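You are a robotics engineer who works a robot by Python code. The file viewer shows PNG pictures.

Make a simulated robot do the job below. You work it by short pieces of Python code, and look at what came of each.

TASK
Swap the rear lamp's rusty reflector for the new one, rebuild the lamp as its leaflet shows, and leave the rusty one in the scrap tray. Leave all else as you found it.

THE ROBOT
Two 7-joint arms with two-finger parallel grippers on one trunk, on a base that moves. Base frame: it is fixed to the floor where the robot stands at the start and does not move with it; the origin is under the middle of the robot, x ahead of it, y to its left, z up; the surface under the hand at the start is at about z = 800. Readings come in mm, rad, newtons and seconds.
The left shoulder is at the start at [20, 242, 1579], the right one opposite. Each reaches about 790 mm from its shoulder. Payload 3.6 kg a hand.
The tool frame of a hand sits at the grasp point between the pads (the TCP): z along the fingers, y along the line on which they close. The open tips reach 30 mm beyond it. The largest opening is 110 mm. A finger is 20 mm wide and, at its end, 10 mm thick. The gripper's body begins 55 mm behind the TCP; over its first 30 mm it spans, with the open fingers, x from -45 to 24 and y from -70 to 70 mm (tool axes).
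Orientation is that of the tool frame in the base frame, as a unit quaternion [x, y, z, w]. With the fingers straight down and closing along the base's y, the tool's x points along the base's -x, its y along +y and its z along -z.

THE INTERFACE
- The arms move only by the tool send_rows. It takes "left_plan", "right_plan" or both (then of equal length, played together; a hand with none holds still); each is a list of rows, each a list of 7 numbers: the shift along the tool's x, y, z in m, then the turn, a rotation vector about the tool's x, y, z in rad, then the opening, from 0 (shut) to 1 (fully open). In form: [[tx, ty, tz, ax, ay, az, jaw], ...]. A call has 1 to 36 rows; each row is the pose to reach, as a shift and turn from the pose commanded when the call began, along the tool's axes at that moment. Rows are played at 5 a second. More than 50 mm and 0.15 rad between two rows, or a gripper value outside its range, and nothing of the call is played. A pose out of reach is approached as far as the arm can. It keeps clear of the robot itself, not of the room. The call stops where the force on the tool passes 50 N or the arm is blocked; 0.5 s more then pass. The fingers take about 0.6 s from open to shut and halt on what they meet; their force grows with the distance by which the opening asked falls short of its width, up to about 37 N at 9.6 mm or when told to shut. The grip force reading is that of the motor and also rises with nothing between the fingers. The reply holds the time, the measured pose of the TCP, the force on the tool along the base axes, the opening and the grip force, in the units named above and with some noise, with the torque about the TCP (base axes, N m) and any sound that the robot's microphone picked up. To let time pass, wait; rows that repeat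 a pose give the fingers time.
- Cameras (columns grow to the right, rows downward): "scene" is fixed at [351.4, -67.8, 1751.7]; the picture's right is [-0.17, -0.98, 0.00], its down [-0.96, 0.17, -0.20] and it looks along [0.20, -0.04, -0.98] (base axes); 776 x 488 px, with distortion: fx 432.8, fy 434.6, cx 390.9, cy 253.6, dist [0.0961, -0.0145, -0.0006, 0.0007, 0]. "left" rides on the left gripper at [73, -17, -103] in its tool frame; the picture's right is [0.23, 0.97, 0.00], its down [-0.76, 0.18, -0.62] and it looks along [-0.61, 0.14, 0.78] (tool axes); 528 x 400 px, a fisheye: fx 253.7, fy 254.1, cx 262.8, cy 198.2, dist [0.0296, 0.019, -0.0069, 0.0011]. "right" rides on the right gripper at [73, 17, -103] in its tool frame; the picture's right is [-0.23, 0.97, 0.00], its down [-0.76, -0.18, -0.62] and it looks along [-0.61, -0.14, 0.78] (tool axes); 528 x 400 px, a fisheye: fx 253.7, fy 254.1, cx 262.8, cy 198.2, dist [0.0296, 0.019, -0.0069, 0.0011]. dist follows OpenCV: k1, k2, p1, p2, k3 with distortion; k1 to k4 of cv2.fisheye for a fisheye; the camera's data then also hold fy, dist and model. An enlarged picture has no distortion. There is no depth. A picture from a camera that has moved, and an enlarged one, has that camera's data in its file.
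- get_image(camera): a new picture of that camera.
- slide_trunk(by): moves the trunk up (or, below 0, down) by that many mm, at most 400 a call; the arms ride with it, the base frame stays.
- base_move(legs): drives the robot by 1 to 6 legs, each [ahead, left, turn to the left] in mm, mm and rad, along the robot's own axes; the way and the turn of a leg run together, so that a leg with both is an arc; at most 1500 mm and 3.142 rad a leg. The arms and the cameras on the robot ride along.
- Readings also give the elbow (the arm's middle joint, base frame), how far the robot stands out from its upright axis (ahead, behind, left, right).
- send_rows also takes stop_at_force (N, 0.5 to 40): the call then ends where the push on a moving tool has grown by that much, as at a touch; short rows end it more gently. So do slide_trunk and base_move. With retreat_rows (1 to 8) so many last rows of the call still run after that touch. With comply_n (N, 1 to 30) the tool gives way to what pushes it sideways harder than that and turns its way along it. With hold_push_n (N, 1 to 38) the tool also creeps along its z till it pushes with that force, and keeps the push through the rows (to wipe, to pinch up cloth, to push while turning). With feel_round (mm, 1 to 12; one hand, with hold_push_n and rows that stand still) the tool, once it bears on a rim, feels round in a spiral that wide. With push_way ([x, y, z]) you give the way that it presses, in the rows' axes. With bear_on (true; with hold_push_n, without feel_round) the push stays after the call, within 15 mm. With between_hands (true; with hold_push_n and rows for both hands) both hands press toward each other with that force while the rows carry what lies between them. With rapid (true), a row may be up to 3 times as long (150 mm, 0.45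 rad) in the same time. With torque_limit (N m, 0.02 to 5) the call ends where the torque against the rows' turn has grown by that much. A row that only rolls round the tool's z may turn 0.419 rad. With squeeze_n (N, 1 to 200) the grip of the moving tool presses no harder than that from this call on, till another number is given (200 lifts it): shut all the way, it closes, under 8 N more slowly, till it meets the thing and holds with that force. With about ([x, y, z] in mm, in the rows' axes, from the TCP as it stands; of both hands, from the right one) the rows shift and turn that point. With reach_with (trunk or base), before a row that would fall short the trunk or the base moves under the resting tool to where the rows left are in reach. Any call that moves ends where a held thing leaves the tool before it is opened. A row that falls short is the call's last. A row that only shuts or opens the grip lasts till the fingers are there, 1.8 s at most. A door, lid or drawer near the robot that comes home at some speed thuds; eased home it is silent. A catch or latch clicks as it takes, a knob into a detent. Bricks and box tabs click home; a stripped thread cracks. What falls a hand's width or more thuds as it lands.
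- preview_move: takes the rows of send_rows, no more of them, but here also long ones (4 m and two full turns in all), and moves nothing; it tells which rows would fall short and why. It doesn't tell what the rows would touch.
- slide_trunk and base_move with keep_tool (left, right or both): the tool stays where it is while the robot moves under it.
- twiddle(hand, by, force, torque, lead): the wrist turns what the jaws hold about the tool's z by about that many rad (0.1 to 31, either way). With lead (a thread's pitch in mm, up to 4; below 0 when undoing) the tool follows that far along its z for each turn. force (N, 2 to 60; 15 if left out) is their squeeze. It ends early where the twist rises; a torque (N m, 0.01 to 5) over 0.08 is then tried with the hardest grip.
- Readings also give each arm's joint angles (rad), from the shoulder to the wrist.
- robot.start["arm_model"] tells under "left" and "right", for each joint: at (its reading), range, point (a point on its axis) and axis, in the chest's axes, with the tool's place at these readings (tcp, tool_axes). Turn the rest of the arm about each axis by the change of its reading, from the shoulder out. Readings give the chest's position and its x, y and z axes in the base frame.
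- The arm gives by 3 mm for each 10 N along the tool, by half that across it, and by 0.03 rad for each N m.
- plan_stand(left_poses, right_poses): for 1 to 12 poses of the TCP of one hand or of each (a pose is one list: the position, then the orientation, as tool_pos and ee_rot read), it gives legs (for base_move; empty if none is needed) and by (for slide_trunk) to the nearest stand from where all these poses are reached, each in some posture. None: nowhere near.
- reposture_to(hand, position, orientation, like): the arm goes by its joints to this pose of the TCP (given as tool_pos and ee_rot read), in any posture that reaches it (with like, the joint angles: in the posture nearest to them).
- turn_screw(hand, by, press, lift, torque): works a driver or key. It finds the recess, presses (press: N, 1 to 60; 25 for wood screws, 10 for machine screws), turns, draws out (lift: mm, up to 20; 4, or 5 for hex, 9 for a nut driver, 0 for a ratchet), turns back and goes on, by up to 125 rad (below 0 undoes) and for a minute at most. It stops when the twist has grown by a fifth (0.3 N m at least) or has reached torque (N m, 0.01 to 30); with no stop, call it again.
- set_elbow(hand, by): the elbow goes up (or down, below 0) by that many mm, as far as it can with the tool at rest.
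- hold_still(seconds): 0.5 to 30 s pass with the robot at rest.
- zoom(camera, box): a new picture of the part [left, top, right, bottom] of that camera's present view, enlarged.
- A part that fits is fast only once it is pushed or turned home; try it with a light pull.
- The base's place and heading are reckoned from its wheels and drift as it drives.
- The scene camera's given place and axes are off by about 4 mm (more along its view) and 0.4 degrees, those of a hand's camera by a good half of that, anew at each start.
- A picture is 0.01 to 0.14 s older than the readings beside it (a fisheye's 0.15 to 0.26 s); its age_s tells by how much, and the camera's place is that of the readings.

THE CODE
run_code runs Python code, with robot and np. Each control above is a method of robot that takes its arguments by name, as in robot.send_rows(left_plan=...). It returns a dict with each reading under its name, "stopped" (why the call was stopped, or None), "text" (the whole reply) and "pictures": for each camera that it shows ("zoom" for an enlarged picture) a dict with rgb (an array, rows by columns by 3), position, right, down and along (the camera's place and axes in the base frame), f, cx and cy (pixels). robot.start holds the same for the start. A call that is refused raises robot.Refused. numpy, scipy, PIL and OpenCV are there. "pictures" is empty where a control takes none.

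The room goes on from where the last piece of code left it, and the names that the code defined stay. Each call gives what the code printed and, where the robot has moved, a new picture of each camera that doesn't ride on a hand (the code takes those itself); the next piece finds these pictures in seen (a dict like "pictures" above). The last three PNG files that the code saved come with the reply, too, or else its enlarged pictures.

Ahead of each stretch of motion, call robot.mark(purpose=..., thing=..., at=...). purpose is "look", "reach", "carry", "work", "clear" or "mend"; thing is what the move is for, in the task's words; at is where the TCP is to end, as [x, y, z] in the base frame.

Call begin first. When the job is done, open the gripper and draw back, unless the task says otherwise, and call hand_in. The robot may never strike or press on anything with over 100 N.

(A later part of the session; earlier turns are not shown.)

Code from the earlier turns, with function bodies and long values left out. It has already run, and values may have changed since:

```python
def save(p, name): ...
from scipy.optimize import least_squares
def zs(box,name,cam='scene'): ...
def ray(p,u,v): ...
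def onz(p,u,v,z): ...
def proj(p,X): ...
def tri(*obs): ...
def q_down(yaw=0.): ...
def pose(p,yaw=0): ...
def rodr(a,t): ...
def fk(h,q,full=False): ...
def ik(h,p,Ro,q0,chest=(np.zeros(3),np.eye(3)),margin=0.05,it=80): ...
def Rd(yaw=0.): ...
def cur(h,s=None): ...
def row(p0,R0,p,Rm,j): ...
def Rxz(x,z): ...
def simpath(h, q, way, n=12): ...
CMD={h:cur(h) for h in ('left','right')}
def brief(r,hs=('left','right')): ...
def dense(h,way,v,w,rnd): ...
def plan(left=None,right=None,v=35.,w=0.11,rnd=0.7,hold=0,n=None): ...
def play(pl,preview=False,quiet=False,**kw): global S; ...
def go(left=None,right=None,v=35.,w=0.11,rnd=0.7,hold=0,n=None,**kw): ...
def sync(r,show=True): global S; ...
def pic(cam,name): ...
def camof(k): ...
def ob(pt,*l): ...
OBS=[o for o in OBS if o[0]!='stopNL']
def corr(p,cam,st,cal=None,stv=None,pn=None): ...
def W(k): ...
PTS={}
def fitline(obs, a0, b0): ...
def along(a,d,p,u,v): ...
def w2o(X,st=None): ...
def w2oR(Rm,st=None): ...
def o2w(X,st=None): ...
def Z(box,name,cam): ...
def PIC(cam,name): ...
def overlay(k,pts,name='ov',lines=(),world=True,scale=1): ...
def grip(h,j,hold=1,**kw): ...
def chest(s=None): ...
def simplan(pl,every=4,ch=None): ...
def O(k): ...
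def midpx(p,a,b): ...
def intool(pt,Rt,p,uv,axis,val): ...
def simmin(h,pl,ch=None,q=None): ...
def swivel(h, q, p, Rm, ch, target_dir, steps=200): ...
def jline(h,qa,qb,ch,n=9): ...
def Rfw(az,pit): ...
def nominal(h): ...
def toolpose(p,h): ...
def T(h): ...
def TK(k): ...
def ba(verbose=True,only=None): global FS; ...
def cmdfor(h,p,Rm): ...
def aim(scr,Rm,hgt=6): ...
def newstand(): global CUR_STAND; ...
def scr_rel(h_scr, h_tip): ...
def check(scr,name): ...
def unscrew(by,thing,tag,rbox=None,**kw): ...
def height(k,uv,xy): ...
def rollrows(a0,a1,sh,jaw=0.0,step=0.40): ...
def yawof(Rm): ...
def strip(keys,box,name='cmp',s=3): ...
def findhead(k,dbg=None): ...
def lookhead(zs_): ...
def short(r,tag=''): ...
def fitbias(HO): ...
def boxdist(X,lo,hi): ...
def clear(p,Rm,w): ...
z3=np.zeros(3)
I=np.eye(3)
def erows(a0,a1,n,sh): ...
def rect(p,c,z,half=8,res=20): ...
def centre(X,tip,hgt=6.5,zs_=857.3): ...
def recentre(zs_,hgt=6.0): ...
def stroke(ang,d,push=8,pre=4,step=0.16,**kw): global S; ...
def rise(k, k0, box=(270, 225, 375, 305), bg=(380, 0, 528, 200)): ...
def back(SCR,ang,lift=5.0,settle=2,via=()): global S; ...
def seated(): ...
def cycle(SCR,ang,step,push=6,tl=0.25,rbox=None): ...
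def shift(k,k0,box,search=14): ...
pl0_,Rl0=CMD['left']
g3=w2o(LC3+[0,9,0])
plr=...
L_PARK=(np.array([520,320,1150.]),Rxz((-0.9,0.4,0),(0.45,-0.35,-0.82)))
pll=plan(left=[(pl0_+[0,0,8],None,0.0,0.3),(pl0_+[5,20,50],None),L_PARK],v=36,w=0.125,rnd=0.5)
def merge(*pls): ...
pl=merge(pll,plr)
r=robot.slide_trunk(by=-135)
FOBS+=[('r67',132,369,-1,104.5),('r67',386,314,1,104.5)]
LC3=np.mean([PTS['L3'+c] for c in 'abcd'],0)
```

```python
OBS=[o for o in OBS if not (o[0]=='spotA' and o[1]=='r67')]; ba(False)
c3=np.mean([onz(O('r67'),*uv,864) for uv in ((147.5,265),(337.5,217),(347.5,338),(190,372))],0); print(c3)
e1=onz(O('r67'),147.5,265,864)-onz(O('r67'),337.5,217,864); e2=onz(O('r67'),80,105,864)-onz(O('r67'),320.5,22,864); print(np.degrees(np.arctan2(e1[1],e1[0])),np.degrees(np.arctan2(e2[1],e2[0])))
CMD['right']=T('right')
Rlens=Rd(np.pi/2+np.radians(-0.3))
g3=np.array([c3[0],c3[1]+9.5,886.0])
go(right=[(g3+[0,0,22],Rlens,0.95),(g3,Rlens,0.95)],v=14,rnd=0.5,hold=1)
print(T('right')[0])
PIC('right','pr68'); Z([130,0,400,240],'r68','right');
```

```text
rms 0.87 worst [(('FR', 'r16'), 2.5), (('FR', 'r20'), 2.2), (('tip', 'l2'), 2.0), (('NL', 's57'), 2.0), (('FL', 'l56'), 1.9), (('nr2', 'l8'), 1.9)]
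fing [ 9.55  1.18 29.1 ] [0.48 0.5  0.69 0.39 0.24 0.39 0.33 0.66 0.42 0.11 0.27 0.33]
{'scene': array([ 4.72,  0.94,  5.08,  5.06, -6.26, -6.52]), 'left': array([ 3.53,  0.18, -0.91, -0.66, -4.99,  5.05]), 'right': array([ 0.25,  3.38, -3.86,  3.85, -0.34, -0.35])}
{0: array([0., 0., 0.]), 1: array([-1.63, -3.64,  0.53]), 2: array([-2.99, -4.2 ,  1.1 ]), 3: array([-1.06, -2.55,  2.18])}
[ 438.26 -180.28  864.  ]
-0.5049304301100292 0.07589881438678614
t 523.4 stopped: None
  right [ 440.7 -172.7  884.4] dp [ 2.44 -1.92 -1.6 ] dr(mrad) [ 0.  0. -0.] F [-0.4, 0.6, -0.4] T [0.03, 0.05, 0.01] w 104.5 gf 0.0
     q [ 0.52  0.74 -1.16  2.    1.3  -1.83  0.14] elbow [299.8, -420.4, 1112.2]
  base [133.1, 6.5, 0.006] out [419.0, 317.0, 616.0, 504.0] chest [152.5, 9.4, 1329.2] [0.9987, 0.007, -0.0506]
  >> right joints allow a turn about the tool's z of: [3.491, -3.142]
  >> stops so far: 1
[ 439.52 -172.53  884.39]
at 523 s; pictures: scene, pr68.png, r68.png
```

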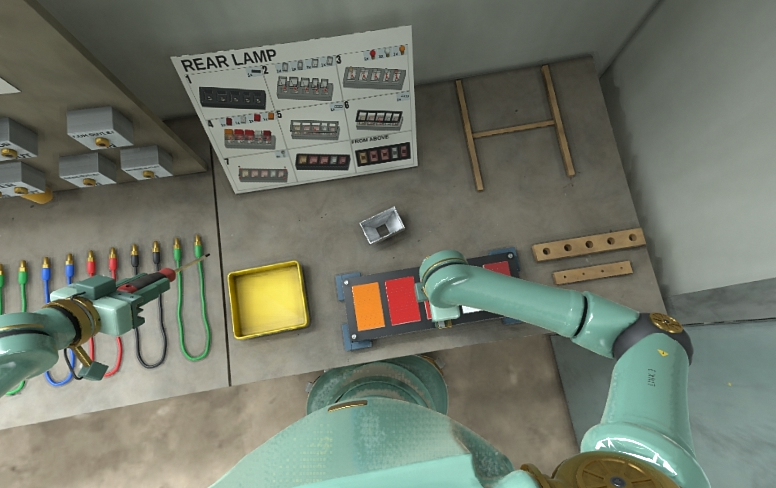

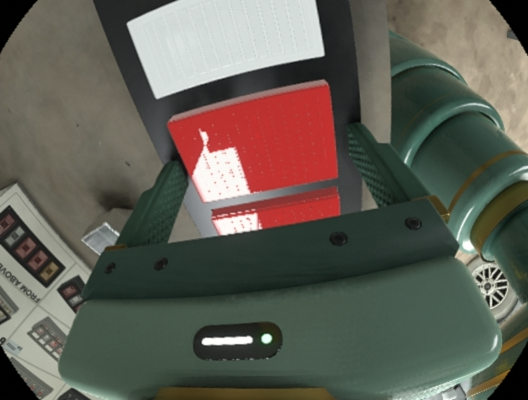

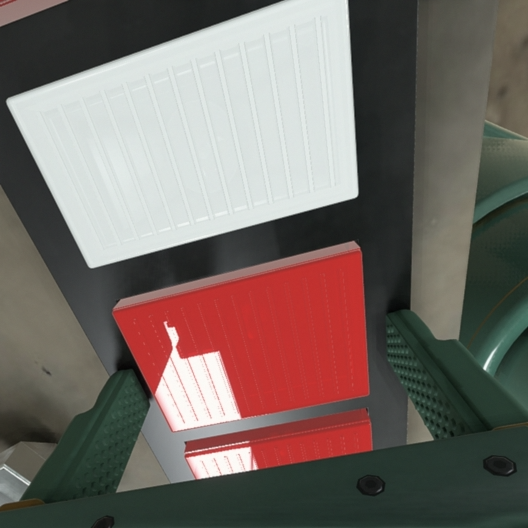

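```python
k=TK('r68')
for zt in (20.4,):
    c=np.array([intool(z3,I,k,uv,2,zt) for uv in ((112,312),(362,249),(369.5,396),(172,432))]); print(c,c.mean(0),np.linalg.norm(c[0]-c[1]),np.linalg.norm(c[1]-c[2]))
    print('edge angles',[round(float(np.degrees(np.arctan2(*(c[i]-c[j])[[1,0]]))),2) for i,j in ((0,3),(1,2))],[round(float(np.degrees(np.arctan2(*(c[i]-c[j])[[0,1]]))),2) for i,j in ((1,0),(2,3))])
for a,b in (((2,187),(150,460)),((417,10),(409,400))):
    A,B=intool(z3,I,k,a,2,30.4),intool(z3,I,k,b,2,30.4); print(A,B,np.degrees(np.arctan2((A-B)[1],(A-B)[0])))
pt,Rt=T('right'); print(np.degrees(yawof(Rt)),Rt[:,2]*100)
```

```text
[[ 37.16 -45.92  20.4 ]
 [ 37.97  43.86  20.4 ]
 [-21.28  43.86  20.4 ]
 [-20.91 -45.57  20.4 ]] [ 8.24 -0.94 20.4 ] 89.78457965665724 59.249158826528145
edge angles [-0.34, -0.0] [0.52, -0.24]
[ 80.11 -65.97  30.4 ] [-43.58 -68.89  30.4 ] 1.351769622261544
[89.31 62.72 30.4 ] [-34.99  63.66  30.4 ] -0.4354629207723442
89.64556958144185 [  -0.18    0.03 -100.  ]
at 523 s; pictures: none, as the robot has not moved
```

```python
p,Rm=CMD['right']; p=p+[0.5,0,0.8]
play({'right':[(p,Rm,0.95),(p,Rm,0.0),(p,Rm,0.0),(p,Rm,0.0),(p,Rm,0.0),(p,Rm,0.0)]},squeeze_n=30)
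print(T('right')[0])
Z([130,0,400,240],'r69','right'); Z([335,262,420,345],'s69','scene'); Z([470,235,545,330],'s69b','scene');
```

```text
t 525.1 stopped: None
  right [ 440.4 -171.5  885.3] dp [ 1.64 -0.72 -1.5 ] dr(mrad) [-1.  1. -0.] F [0.7, 0.1, 0.7] T [-0.04, 0.14, 0.1] w 89.4 gf 28.2
     q [ 0.53  0.74 -1.16  2.01  1.31 -1.84  0.14] elbow [299.9, -419.0, 1114.2]
  base [133.1, 6.5, 0.006] out [419.0, 317.0, 616.0, 504.0] chest [152.4, 9.4, 1329.2] [0.9987, 0.007, -0.0505]
  >> right joints allow a turn about the tool's z of: [3.491, -3.142]
  >> stops so far: 1
[ 439.37 -172.45  886.16]
at 525 s; pictures: scene, r69.png, s69.png, s69b.png
```

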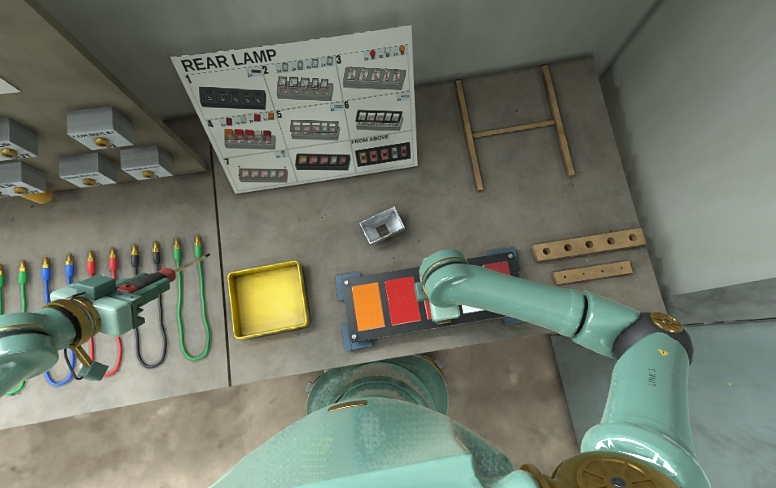

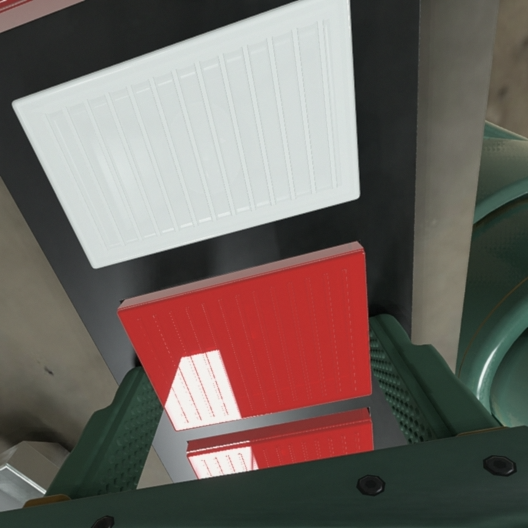

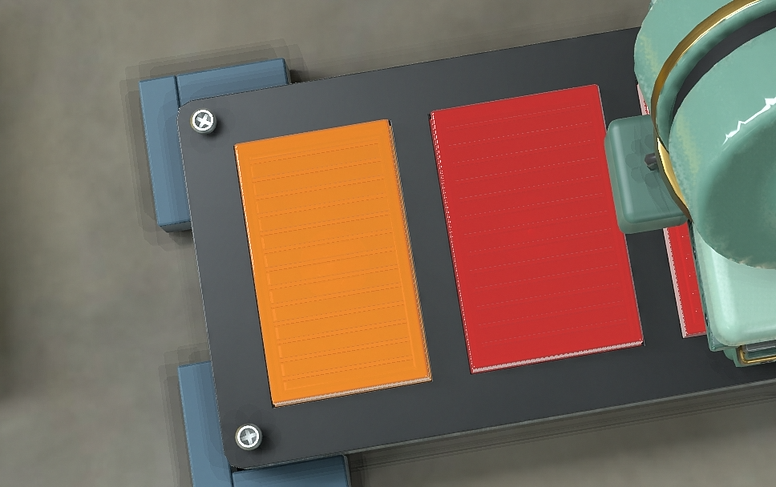

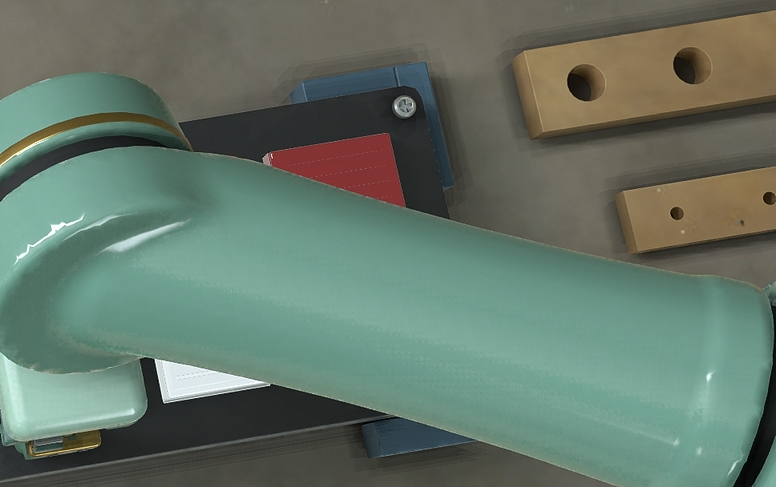

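```python
STACK_CMD=(CMD['right'][0].copy(),CMD['right'][1].copy()); STACK_HOME=T('right')
robot.mark(purpose='carry',thing='middle lens with gasket and frame',at=[589,-343,843])
p,Rm=CMD['right']
r=play({'right':[(p+[0,0,z],Rm,0.0) for z in (1.5,3.5,6,9,9,9)]},stop_at_force=9)
print(T('right')[0])
Z([130,0,400,240],'r70','right'); Z([335,262,420,345],'s70','scene'); Z([470,235,545,330],'s70b','scene');
```

```text
t 526.7 stopped: None
  right [ 440.4 -173.   896.5] dp [ 1.64 -2.22  0.7 ] dr(mrad) [-1.  1. -0.] F [0.0, 0.7, -3.1] T [0.0, 0.0, -0.03] w 89.4 gf 28.6
     q [ 0.54  0.75 -1.15  2.04  1.34 -1.87  0.17] elbow [302.2, -424.7, 1117.3]
  base [133.1, 6.5, 0.006] out [419.0, 317.0, 615.0, 507.0] chest [151.6, 8.6, 1329.9] [0.9987, 0.007, -0.0507]
  >> right joints allow a turn about the tool's z of: [3.316, -3.142]
  >> stops so far: 1
[ 440.14 -171.86  896.99]
at 527 s; pictures: scene, r70.png, s70.png, s70b.png
```

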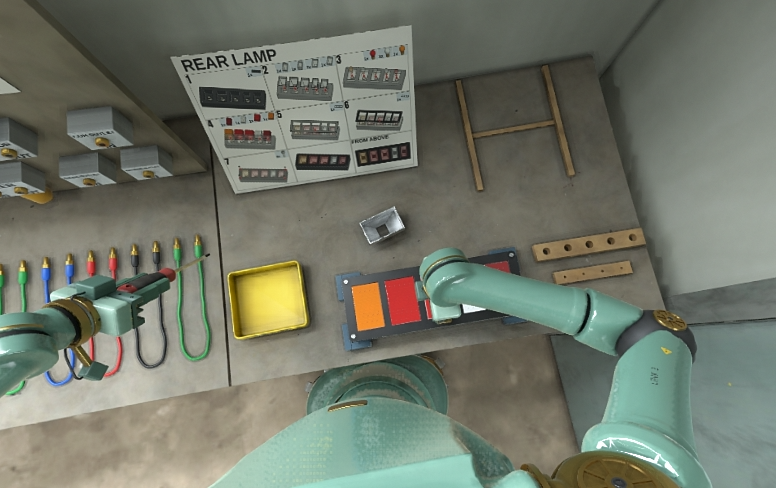

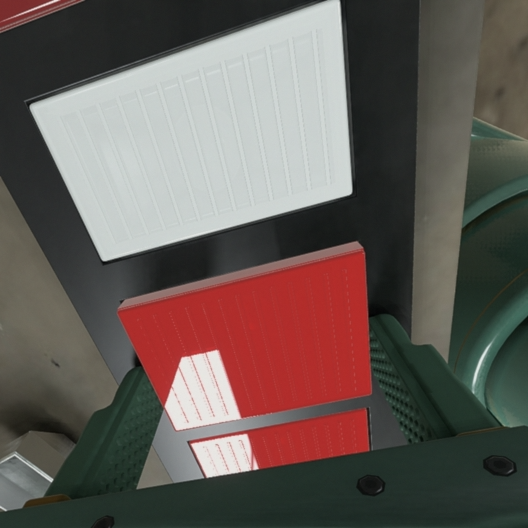

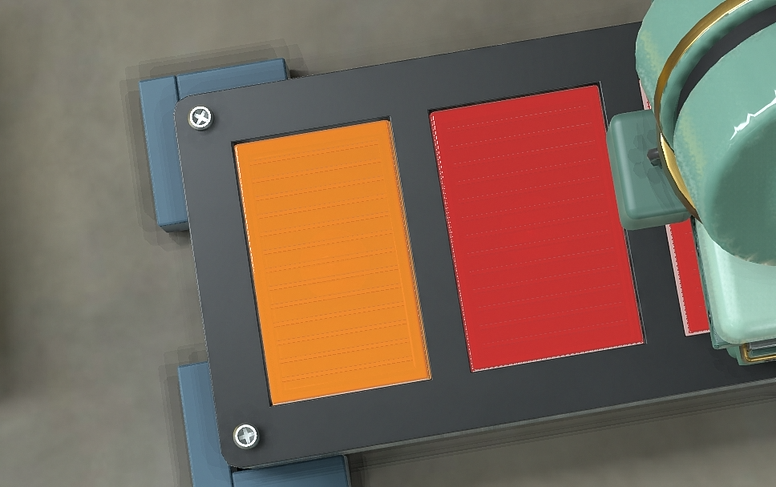

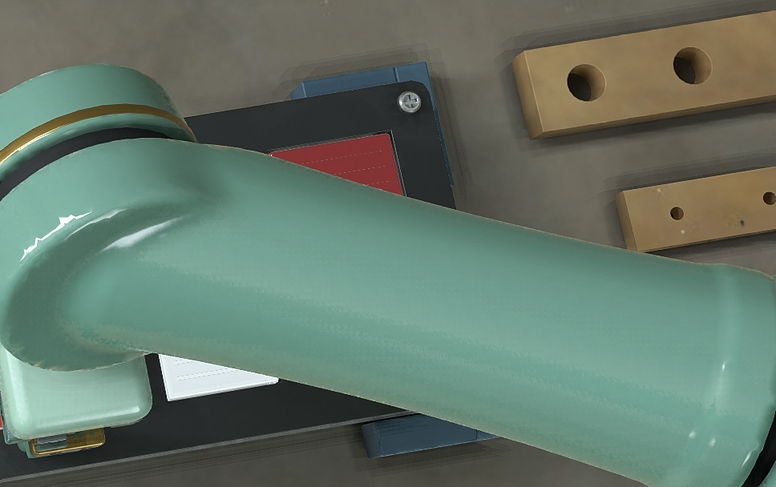

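```python
p,Rm=STACK_CMD
r=play({'right':[(p+[0,0,z],Rm,0.0) for z in (12,16,20,22,22,22)]},stop_at_force=6)
STACK_UP=T('right'); print(STACK_UP[0])
Z([130,0,400,240],'r71','right'); Z([335,262,420,345],'s71','scene'); Z([470,235,545,330],'s71b','scene');
```

```text
t 528.1 stopped: None
  right [ 440.2 -170.9  908.5] dp [ 1.44 -0.12 -0.3 ] dr(mrad) [-3.  0. -0.] F [0.3, -0.1, -2.9] T [0.0, 0.0, -0.01] w 89.4 gf 28.7
     q [ 0.56  0.76 -1.15  2.07  1.38 -1.91  0.2 ] elbow [303.8, -426.4, 1118.3]
  base [133.1, 6.5, 0.006] out [419.0, 317.0, 615.0, 509.0] chest [151.5, 8.6, 1329.9] [0.9987, 0.007, -0.0507]
  >> right joints allow a turn about the tool's z of: [2.793, -3.142]
  >> stops so far: 1
[ 440.29 -170.86  909.17]
at 528 s; pictures: scene, r71.png, s71.png, s71b.png
```

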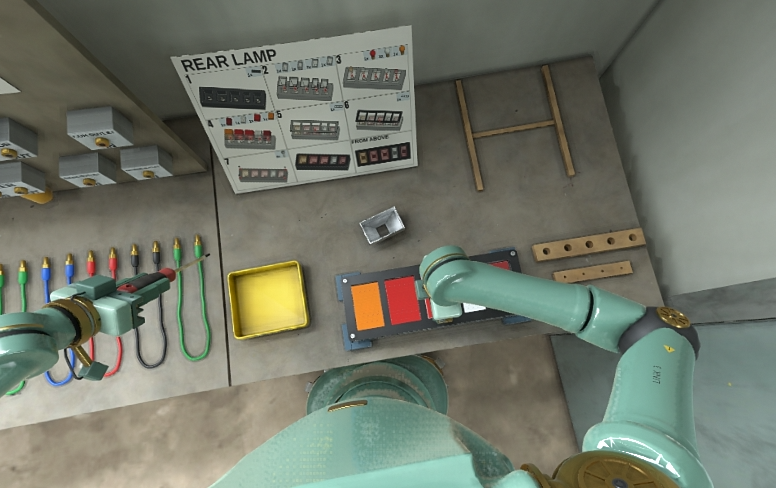

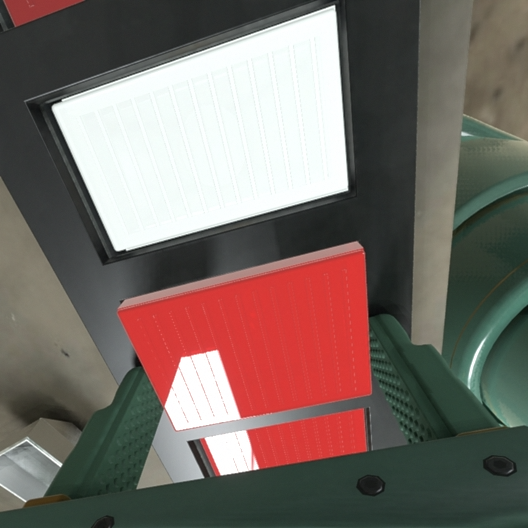

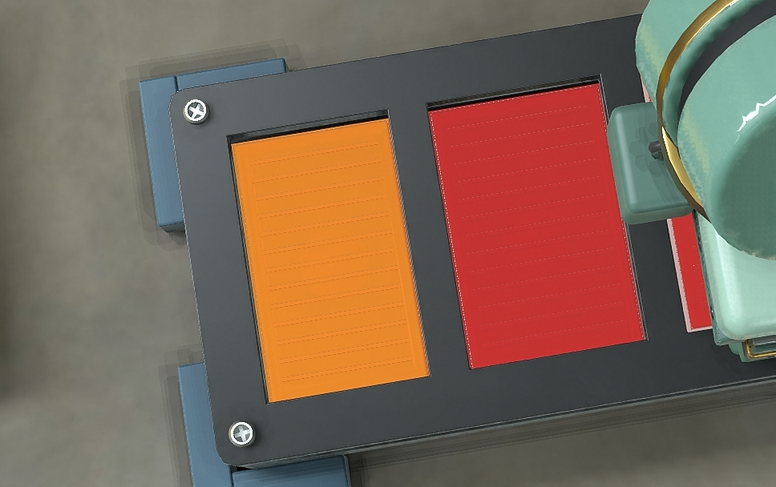

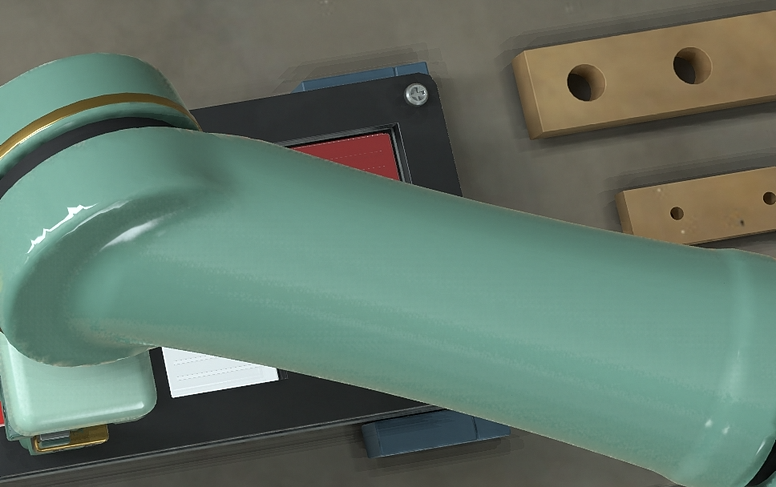

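```python
p,Rm=CMD['right']
fc=np.mean([PTS[n] for n in ('FL','NL','FR','NR')],0); print('frame centre',fc,w2o(fc),'tcp home',STACK_HOME[0])
park=w2o([589.3,-343,0]); park[:2]+=STACK_CMD[0][:2]-w2o(fc)[:2]; park[2]=STACK_CMD[0][2]-43
print(park)
pl=plan(right=[(p+[0,0,26],None),(np.r_[park[:2],p[2]+26],None),(park+[0,0,30],None,None,0.7)],v=26,rnd=0.8,hold=1)
simplan(pl,3); play(pl,preview=True)
```

```text
frame centre [ 438.43 -170.91  857.18] [ 439.1  -169.03  857.18] tcp home [ 439.28 -172.55  886.06]
[ 589.26 -343.2   843.8 ]
right 0 [ 439. -171.  914.] [ 0.57  0.76 -1.15  2.08  1.39 -1.92  0.22] el [ 306. -427. 1123.] 0.0
right 3 [ 468. -204.  935.] [ 0.62  0.83 -1.09  2.06  1.49 -1.91  0.12] el [ 309. -446. 1144.] 0.0
right 6 [ 518. -261.  935.] [ 0.65  0.89 -1.    1.88  1.54 -1.82 -0.15] el [ 309. -459. 1161.] 0.0
right 9 [ 568. -319.  935.] [ 0.7   0.89 -0.94  1.64  1.58 -1.77 -0.42] el [ 319. -459. 1169.] 0.0
right 12 [ 589. -343.  904.] [ 0.7   0.83 -0.91  1.43  1.52 -1.68 -0.6 ] el [ 326. -446. 1158.] 0.0
right 15 [ 589. -343.  874.] [ 0.67  0.78 -0.92  1.34  1.46 -1.6  -0.67] el [ 327. -434. 1146.] 0.0
right 16 [ 589. -343.  874.] [ 0.67  0.78 -0.92  1.34  1.46 -1.6  -0.67] el [ 327. -434. 1146.] 0.0
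17 rows every row is in reach
at 528 s; pictures: scene
```

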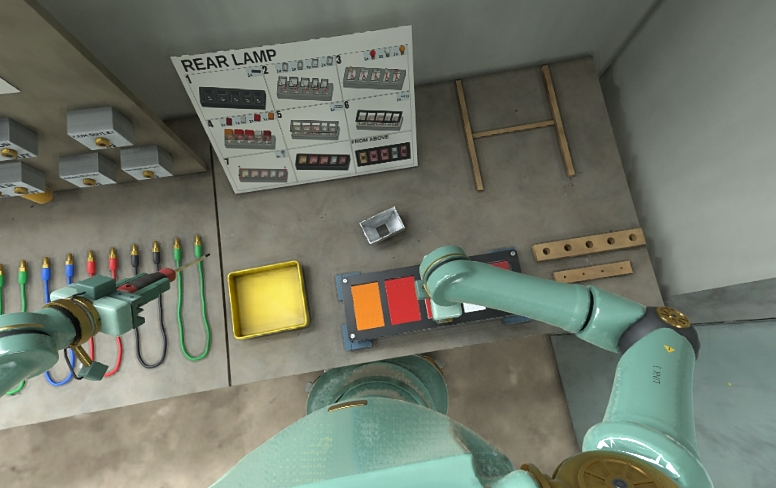

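```python
play(pl)
PIC('right','pr72'); Z([330,235,540,355],'s72','scene'); Z([420,150,640,290],'s72b','scene');
```

```text
t 532.4 stopped: None
  right [ 591.1 -342.   875.8] dp [1.84 1.2  2.  ] dr(mrad) [-3.  0. -0.] F [1.2, -0.1, -3.5] T [0.01, -0.01, 0.01] w 89.4 gf 28.6
     q [ 0.68  0.79 -0.94  1.35  1.47 -1.6  -0.66] elbow [327.3, -434.5, 1148.7]
  base [133.1, 6.5, 0.006] out [515.0, 317.0, 615.0, 522.0] chest [151.6, 8.4, 1329.9] [0.9987, 0.007, -0.0508]
  >> right joints allow a turn about the tool's z of: [3.665, -2.269]
  >> stops so far: 1
at 532 s; pictures: scene, pr72.png, s72.png, s72b.png
```

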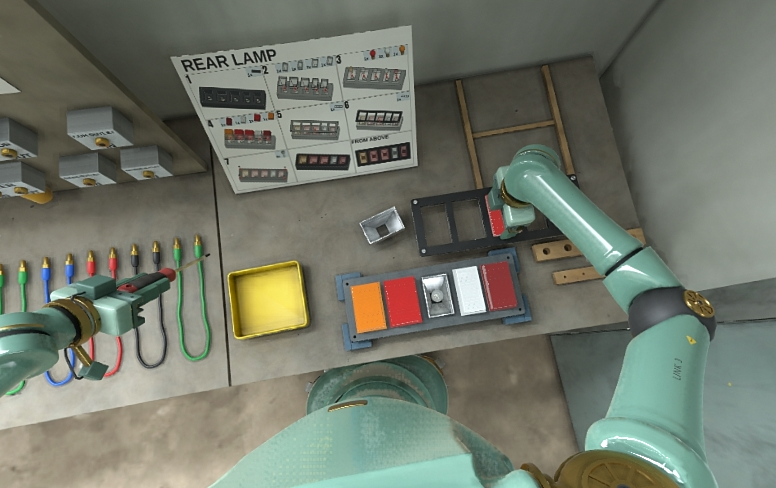

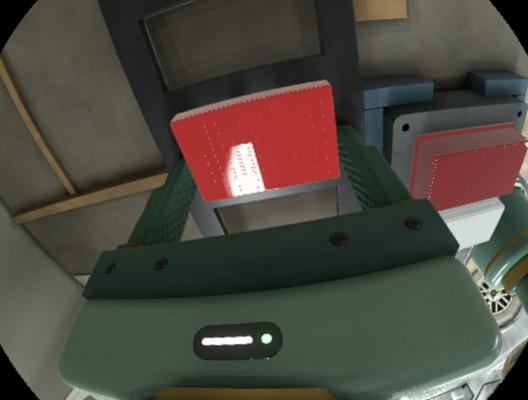

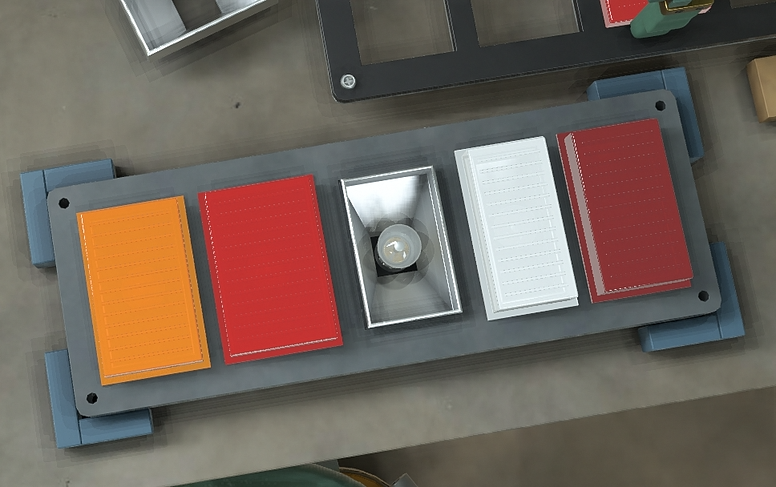

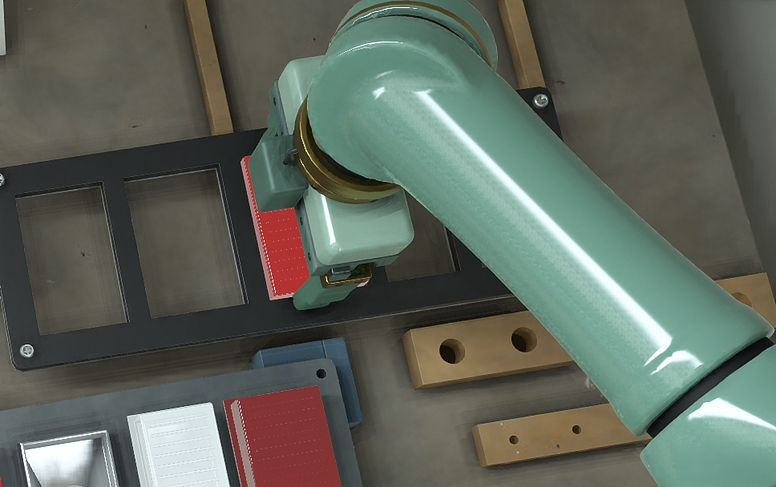

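```python
w=W('s72b'); zt=T('right')[0][2]-886.1+854
print('far edge',onz(w,100,151,zt),onz(w,260,128,zt),onz(w,535,87,zt),'near edge',onz(w,60,360,zt),onz(w,300,324,zt),onz(w,500,294,zt))
print('screws',onz(w,27,351,zt+3.2),onz(w,541,101,zt+3.2))
print('stop',onz(w,262,350,818),onz(w,342,338,818),'rack',onz(w,412,330,817),onz(w,530,311,817))
w=W('s64'); print('battens',[onz(w,*q,z) for q,z in (((189,97),815),((188,104),800),((627,30),815),((620,38),800))])
```

```text
far edge [ 654.23 -238.21  844.47] [ 652.29 -339.89  844.47] [ 649.9  -516.25  844.47] near edge [ 527.17 -188.67  844.47] [ 524.74 -336.91  844.47] [ 522.7  -461.43  844.47]
screws [ 535.36 -169.62  847.67] [ 639.14 -516.04  847.67]
stop [ 517.51 -317.64  818.  ] [ 516.65 -368.58  818.  ] rack [ 514.51 -413.26  817.  ] [ 514.06 -489.12  817.  ]
battens [array([ 659.95, -318.74,  815.  ]), array([ 661.62, -321.52,  800.  ]), array([ 657.94, -525.81,  815.  ]), array([ 659.55, -528.86,  800.  ])]
at 532 s; pictures: none, as the robot has not moved
```

```python
p,Rm=CMD['right']
zs_=[p[2]-5,p[2]-10,p[2]-15,p[2]-20,p[2]-24,p[2]-27,p[2]-29.5,p[2]-31.5,p[2]-33,p[2]-34.5]
r=play({'right':[(np.r_[p[:2],z],Rm,0.0) for z in zs_]},stop_at_force=3.5)
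print(T('right')[0])
Z([130,0,400,240],'r73','right'); Z([405,175,520,265],'s73','scene');
```

```text
t 534.6 stopped: stopped in row 9 (right hand): the force on the tool changed by as much as was asked; the commanded pose now lies on the row's line, as far along as the tool got
  right [ 590.6 -342.9  846.2] dp [0. 0. 0.] dr(mrad) [0. 0. 0.] F [0.2, -0.8, -0.6] T [0.0, 0.05, -0.02] w 89.4 gf 28.3
     q [ 0.67  0.73 -0.94  1.24  1.41 -1.52 -0.74] elbow [333.1, -421.7, 1138.0]
  base [133.1, 6.5, 0.006] out [515.0, 317.0, 616.0, 508.0] chest [151.5, 8.6, 1329.9] [0.9987, 0.007, -0.0507]
  >> right joints allow a turn about the tool's z of: [3.84, -2.269]
  >> stops so far: 1
  >> stopped in row 9 (right hand): the force on the tool changed by as much as was asked; the commanded pose now lies on the row's line, as far along as the tool got
[ 590.22 -343.28  845.81]
at 535 s; pictures: scene, r73.png, s73.png
```

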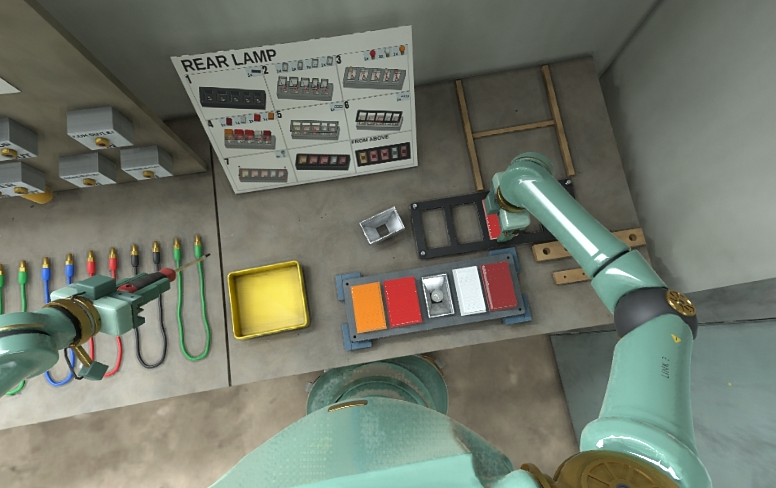

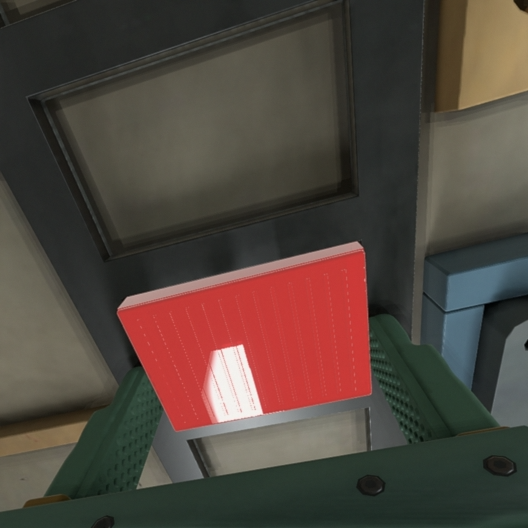

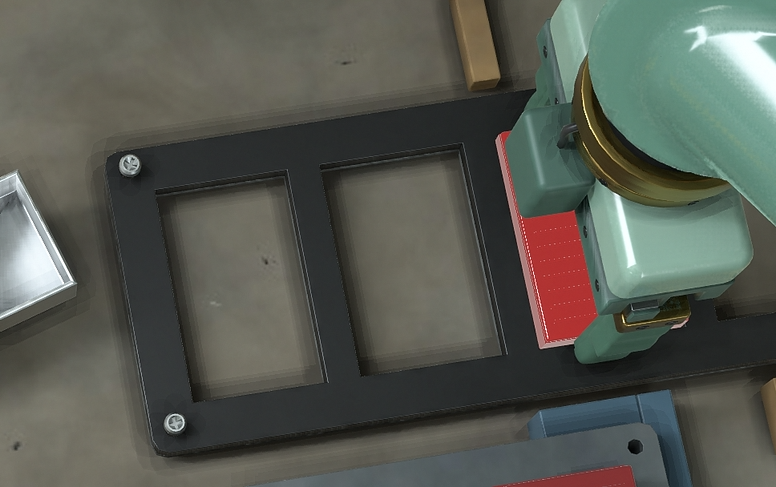

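```python
PARK_POSE=T('right'); CMD['right']=(PARK_POSE[0],CMD['right'][1]); PARK_CMD=(CMD['right'][0].copy(),CMD['right'][1].copy())
p,Rm=CMD['right']
g2=np.array([439.3,-106.3,880.])
robot.mark(purpose='clear',thing='middle lens with gasket and frame',at=(p+[0,0,60]).tolist())
play({'right':[(p,Rm,0.95)]},quiet=True)
robot.mark(purpose='reach',thing='second lens',at=g2.tolist())
go(right=[(p+[0,0,25],None,0.95,0.6),(p+[-15,25,85],None),(g2+[10,-15,52],Rlens),(g2+[0,0,42],Rlens)],v=36,rnd=0.6,hold=1)
PIC('right','pr74'); Z([130,0,400,240],'r74','right'); Z([405,175,590,275],'s74','scene');
```

```text
t 539.0 stopped: None
  right [ 441.3 -104.9  924.2] dp [2.  1.4 2.2] dr(mrad) [-1.  1. -0.] F [-0.2, 0.2, -0.9] T [-0.01, -0.03, 0.02] w 104.2 gf 0.0
     q [ 0.67  0.57 -1.25  2.04  1.46 -2.05  0.42] elbow [342.0, -378.6, 1108.1]
  base [133.1, 6.5, 0.006] out [419.0, 317.0, 616.0, 456.0] chest [151.5, 8.7, 1329.4] [0.9987, 0.007, -0.0508]
  >> right joints allow a turn about the tool's z of: [2.618, -3.316]
  >> stops so far: 1
at 539 s; pictures: scene, pr74.png, r74.png, s74.png
```

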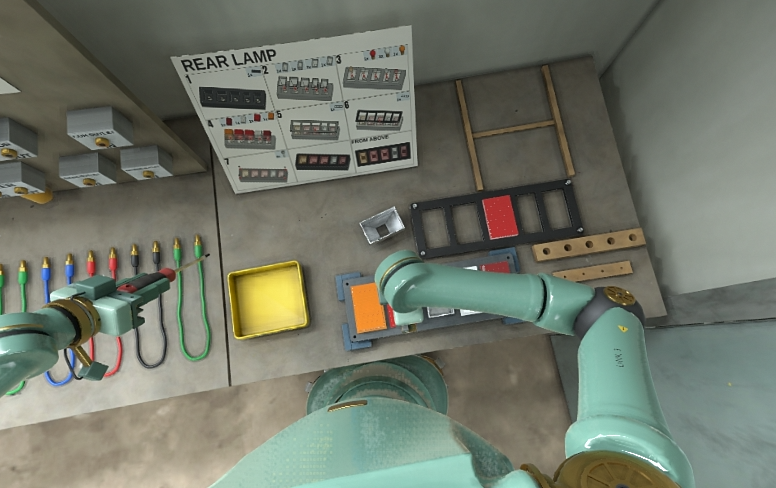

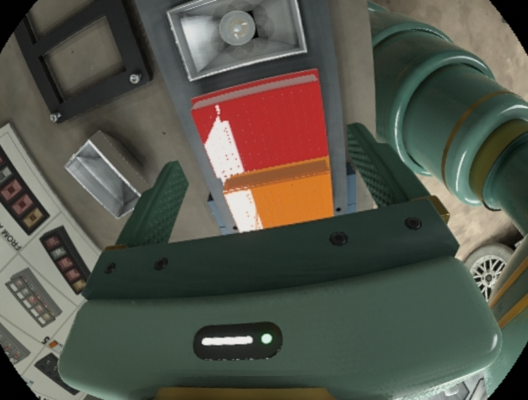

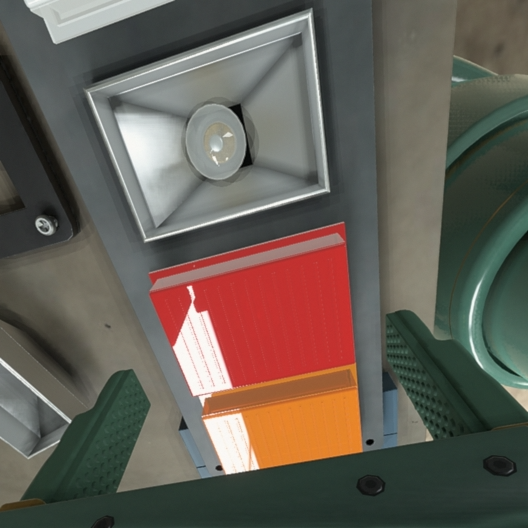

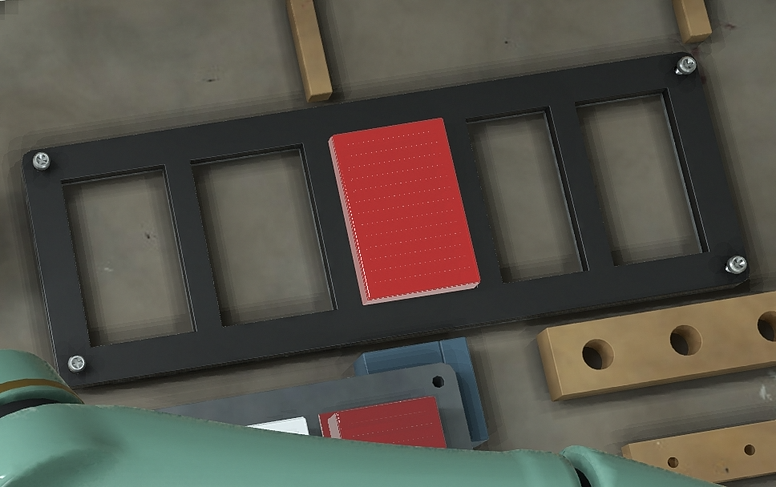

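```python
o74,w74,w72=O('r74'),W('r74'),W('s72')
c=np.array([onz(o74,*uv,864) for uv in ((150,292),(346,244),(351,364),(195,395))]); print(c,c.mean(0)); C2=c.mean(0)
print('yaw',np.degrees(np.arctan2(*(c[0]-c[1])[[1,0]])),np.degrees(np.arctan2(*(c[3]-c[2])[[1,0]])))
for a,b in (((84,88),(433,166)),((312,8),(463,313)),((330,191),(369,328)),((145,242),(339,179))): print('refl3 rim',tri((w74,*a),(w72,*b)))
print('bulb3',tri((w74,216,142),(w72,399,246)))
o,d1=ray(w74,186,142); _,d2=ray(w74,246,142); print('bulb ang',np.arccos(d1@d2))
print('holes',tri((w74,370,442),(w72,92,398)),tri((w74,219,467),(w72,64,203)))
print('lens2 flange',tri((w74,150,272),(w72,313,175)),tri((w74,345,222),(w72,344,345)))
ob('hNL',('r74',370,442),('s72',92,398.5)); ob('hFL',('r74',219,467),('s72',64,203))
```

```text
[[ 483.99 -135.7   864.  ]
 [ 394.6  -135.    864.  ]
 [ 397.08  -76.63  864.  ]
 [ 483.03  -77.28  864.  ]] [ 439.67 -106.16  864.  ]
yaw -0.44642266058557584 -0.432705736121069
refl3 rim (array([ 477.08, -206.16,  863.35]), [0.68, 0.68])
refl3 rim (array([ 395.89, -209.17,  846.11]), [0.62, 0.62])
refl3 rim (array([ 396.24, -155.53,  848.55]), [0.08, 0.08])
refl3 rim (array([ 481.59, -154.79,  847.06]), [0.73, 0.73])
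bulb3 (array([ 440.61, -183.12,  825.17]), [0.26, 0.26])
bulb ang 0.12930025953000263
holes (array([384.38,   1.59, 839.5 ]), [0.21, 0.21]) (array([494.98,   1.07, 839.06]), [0.29, 0.29])
lens2 flange (array([ 486.88, -140.95,  841.69]), [0.44, 0.44]) (array([ 389.76, -140.78,  841.26]), [0.05, 0.05])
at 539 s; pictures: none, as the robot has not moved
```

```python
g2=np.array([C2[0]-0.5,C2[1]-0.5,879.])
go(right=[(g2+[0,0,18],Rlens,0.95),(g2,Rlens,0.95)],v=14,rnd=0.5,hold=1,quiet=True); print(T('right')[0])
Z([130,0,400,240],'r75','right')
p,Rm=CMD['right']
play({'right':[(p,Rm,0.0)]*5},squeeze_n=20)
L2_HOME=T('right'); L2_CMD=(p.copy(),Rm.copy()); print(L2_HOME[0])
Z([130,0,400,240],'r76','right');
```

```text
[ 439.14 -106.95  878.67]
t 542.3 stopped: None
  right [ 439.8 -107.5  878.6] dp [ 0.63 -0.84 -0.4 ] dr(mrad) [-1.  1. -0.] F [-0.3, 0.1, 0.3] T [-0.02, 0.01, 0.0] w 89.6 gf 17.6
     q [ 0.59  0.56 -1.26  1.92  1.3  -1.9   0.28] elbow [325.3, -372.6, 1092.7]
  base [133.1, 6.5, 0.006] out [419.0, 317.0, 616.0, 451.0] chest [151.4, 8.7, 1329.4] [0.9987, 0.007, -0.0508]
  >> right joints allow a turn about the tool's z of: [3.316, -3.316]
  >> stops so far: 1
[ 439.69 -107.16  878.18]
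at 542 s; pictures: scene, r75.png, r76.png
```

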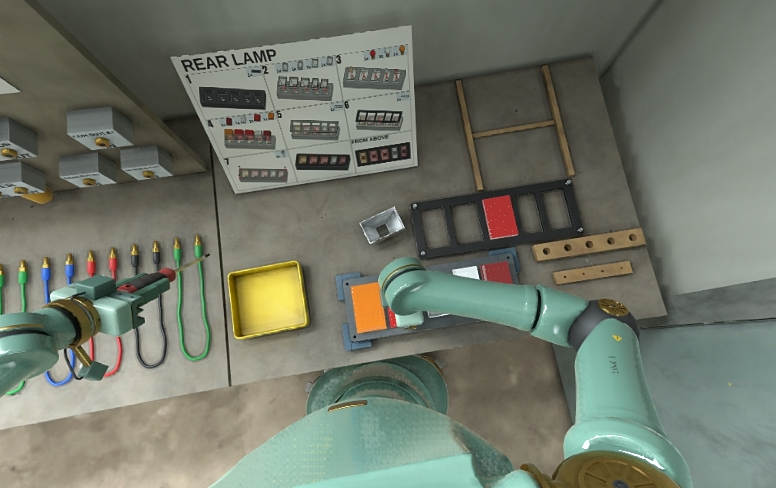

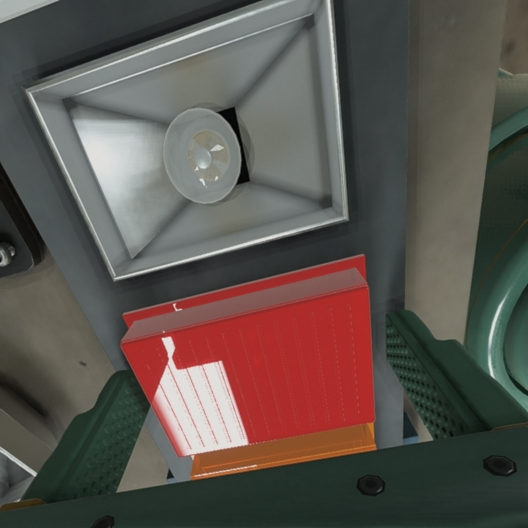

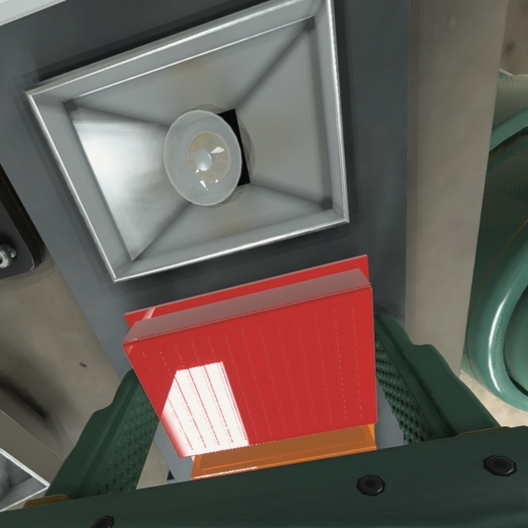

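```python
p,Rm=CMD['right']; lp=np.array([585,16,839.])
robot.mark(purpose='carry',thing='second lens',at=lp.tolist())
r=play({'right':[(p+[0,0,z],Rm,0.0) for z in (2,5,9,12)]},stop_at_force=6,quiet=True); print(r['stopped'],r['right_contact_force'],T('right')[0])
L2_UP=T('right'); Z([130,0,400,240],'r77','right')
if not r['stopped']:
    pl=plan(right=[(p+[0,0,40],None),(np.r_[lp[:2],p[2]+40],None),(lp+[0,0,7],None,None,0.7)],v=32,rnd=0.7)
    print(simmin('right',pl['right']))
    play(pl,quiet=True)
    p,Rm=CMD['right']
    r=play({'right':[(p-[0,0,z],Rm,0.0) for z in (3,5.5,7.5,9.5,11)]},stop_at_force=2.5)
    print(T('right')[0])
Z([370,262,455,345],'s78','scene'); PIC('right','pr78');
```

```text
None [-0.2, 0.3, 0.3] [ 439.61 -106.66  892.37]
(np.float64(-375.0), array([ 400., -192., 1117.]), array([ 0.84, -0.04, -1.22,  0.92,  1.22, -1.63, -0.17]), np.float64(0.0))
t 548.0 stopped: stopped in row 5 (right hand): the force on the tool changed by as much as was asked; the commanded pose now lies on the row's line, as far along as the tool got
  right [585.6  16.4 838.4] dp [0. 0. 0.] dr(mrad) [0. 0. 0.] F [0.2, 0.5, -0.8] T [-0.01, -0.01, -0.02] w 89.6 gf 17.0
     q [ 0.83 -0.05 -1.22  0.89  1.21 -1.6  -0.19] elbow [399.8, -187.3, 1115.5]
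  base [133.1, 6.5, 0.006] out [512.0, 317.0, 616.0, 300.0] chest [151.4, 8.8, 1329.7] [0.9987, 0.007, -0.0506]
  >> right joints allow a turn about the tool's z of: [3.316, -2.793]
  >> stops so far: 1
  >> stopped in row 5 (right hand): the force on the tool changed by as much as was asked; the commanded pose now lies on the row's line, as far along as the tool got
[584.76  17.01 837.96]
at 548 s; pictures: scene, r77.png, s78.png, pr78.png
```

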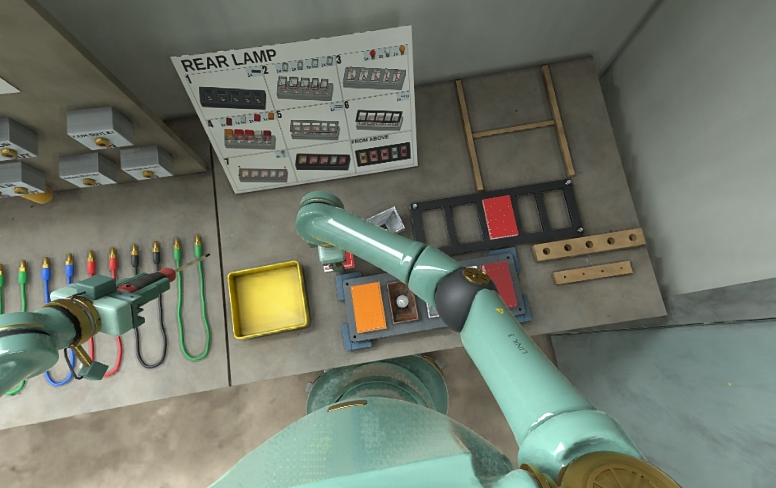

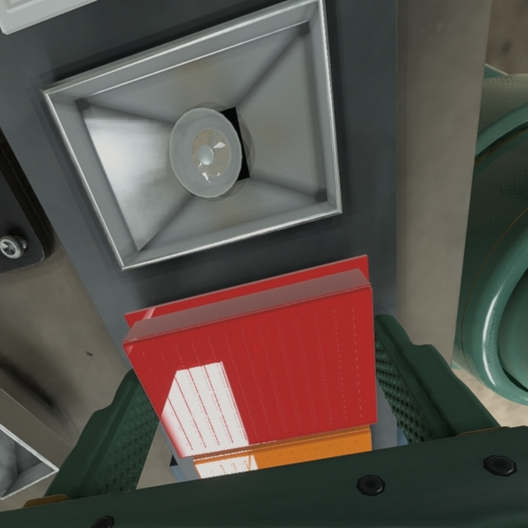

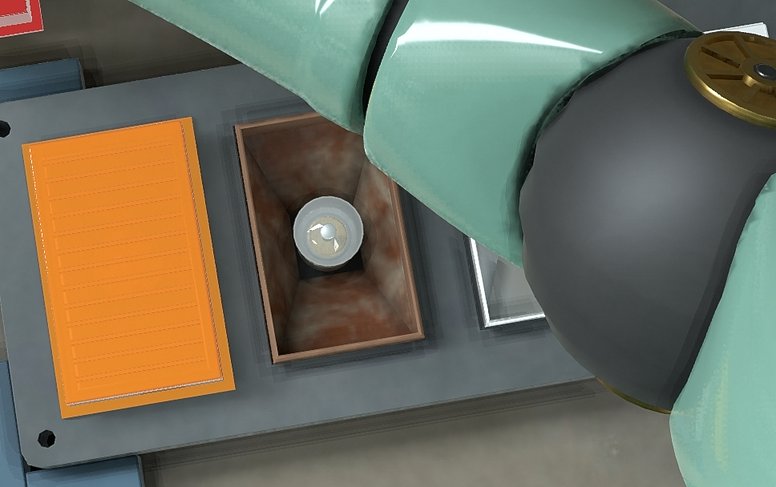

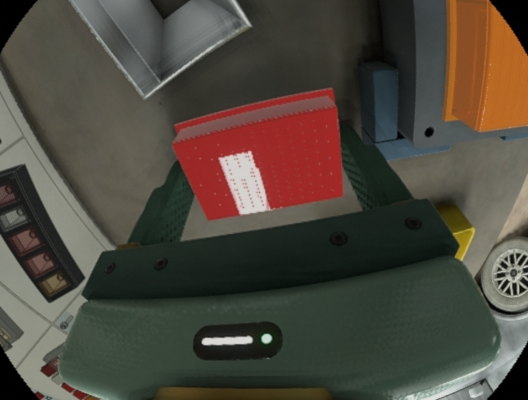

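```python
L2_PARK=T('right'); PIC('left','pl79'); Z([368,42,412,62],'k4','scene'); Z([200,85,266,112],'k5','scene');
```

```text
at 548 s; pictures: pl79.png, k4.png, k5.png
```

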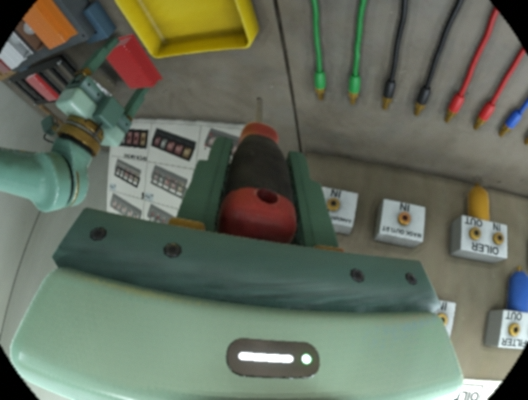

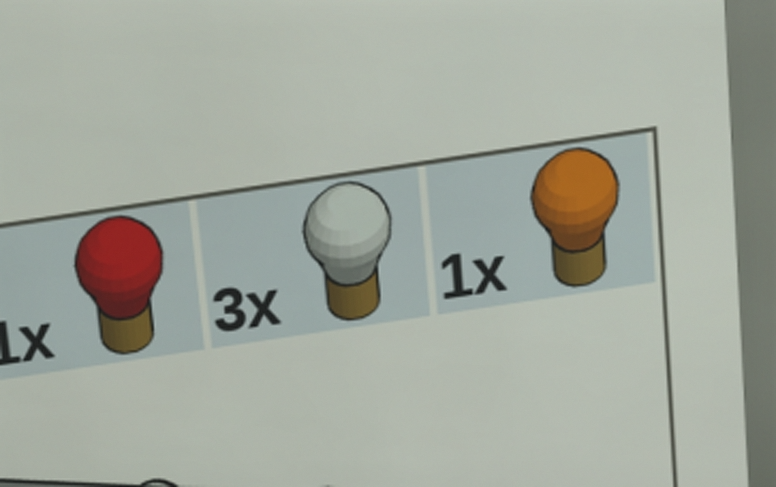

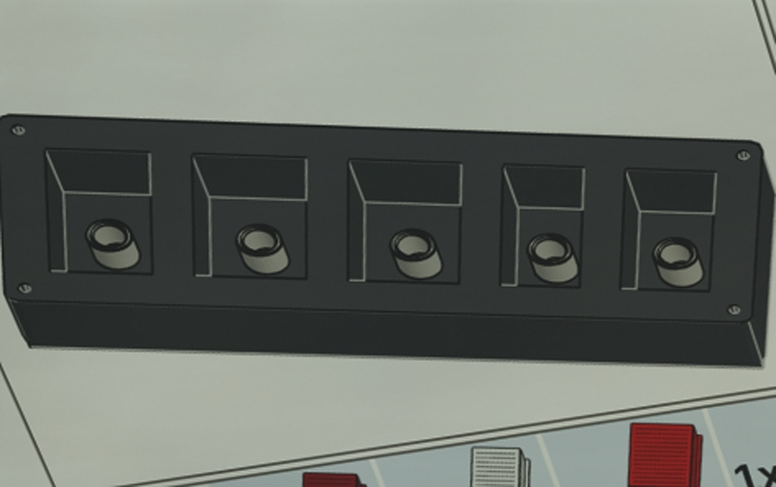

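```python
def fitsphere(obs,c0,r0):
    rays=[ray(p,*q) for p,l in obs for q in l]
    f=lambda x:[np.linalg.norm(np.cross(x[:3]-o,d))-x[3] for o,d in rays]
    s=least_squares(f,np.r_[c0,r0]); return s.x,np.array(f(s.x))
print(fitsphere([(W('r74'),[(186,142),(246,142),(213,104),(218,180)]),(W('r75'),[(163,156),(241,156),(200,107),(205,204)]),(W('r77'),[(169,153),(242,153),(203,107),(207,198)]),(W('s72'),[(377,246),(421,246),(399,224),(399,268)])],[440,-182,835],12))
w=W('s78'); o,d1=ray(w,293.5,232); _,d2=ray(w,363.5,232); print('ang',np.arccos(d1@d2)*925, onz(w,328.5,232,838))
print('rusty rim',[onz(w,*uv,847) for uv in ((234,125),(274,364),(424,338))])
for a,b in (((24,88),(84,88)),((349,221),(330,191)),((114,281),(145,242))): print('refl3',tri((W('r75'),*a),(W('r74'),*b)))
Z([10,40,100,130],'l80','left');
```

```text
(array([ 439.5 , -181.55,  842.08,   12.48]), array([-0.01, -0.12,  0.56, -0.7 , -0.09, -0.03, -0.18,  0.26,  0.99, -0.59,  0.17,  0.45,  0.15, -0.49, -1.03,  0.66]))
ang 25.093203301091734 [ 438.92 -107.41  838.  ]
rusty rim [array([480.89, -80.61, 847.  ]), array([396.12, -80.56, 847.  ]), array([ 396.24, -133.46,  847.  ])]
refl3 (array([ 481.27, -208.26,  850.85]), [0.63, 0.63])
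refl3 (array([ 399.22, -157.92,  867.97]), [0.37, 0.37])
refl3 (array([ 478.23, -156.42,  858.65]), [0.38, 0.38])
at 548 s; pictures: l80.png
```

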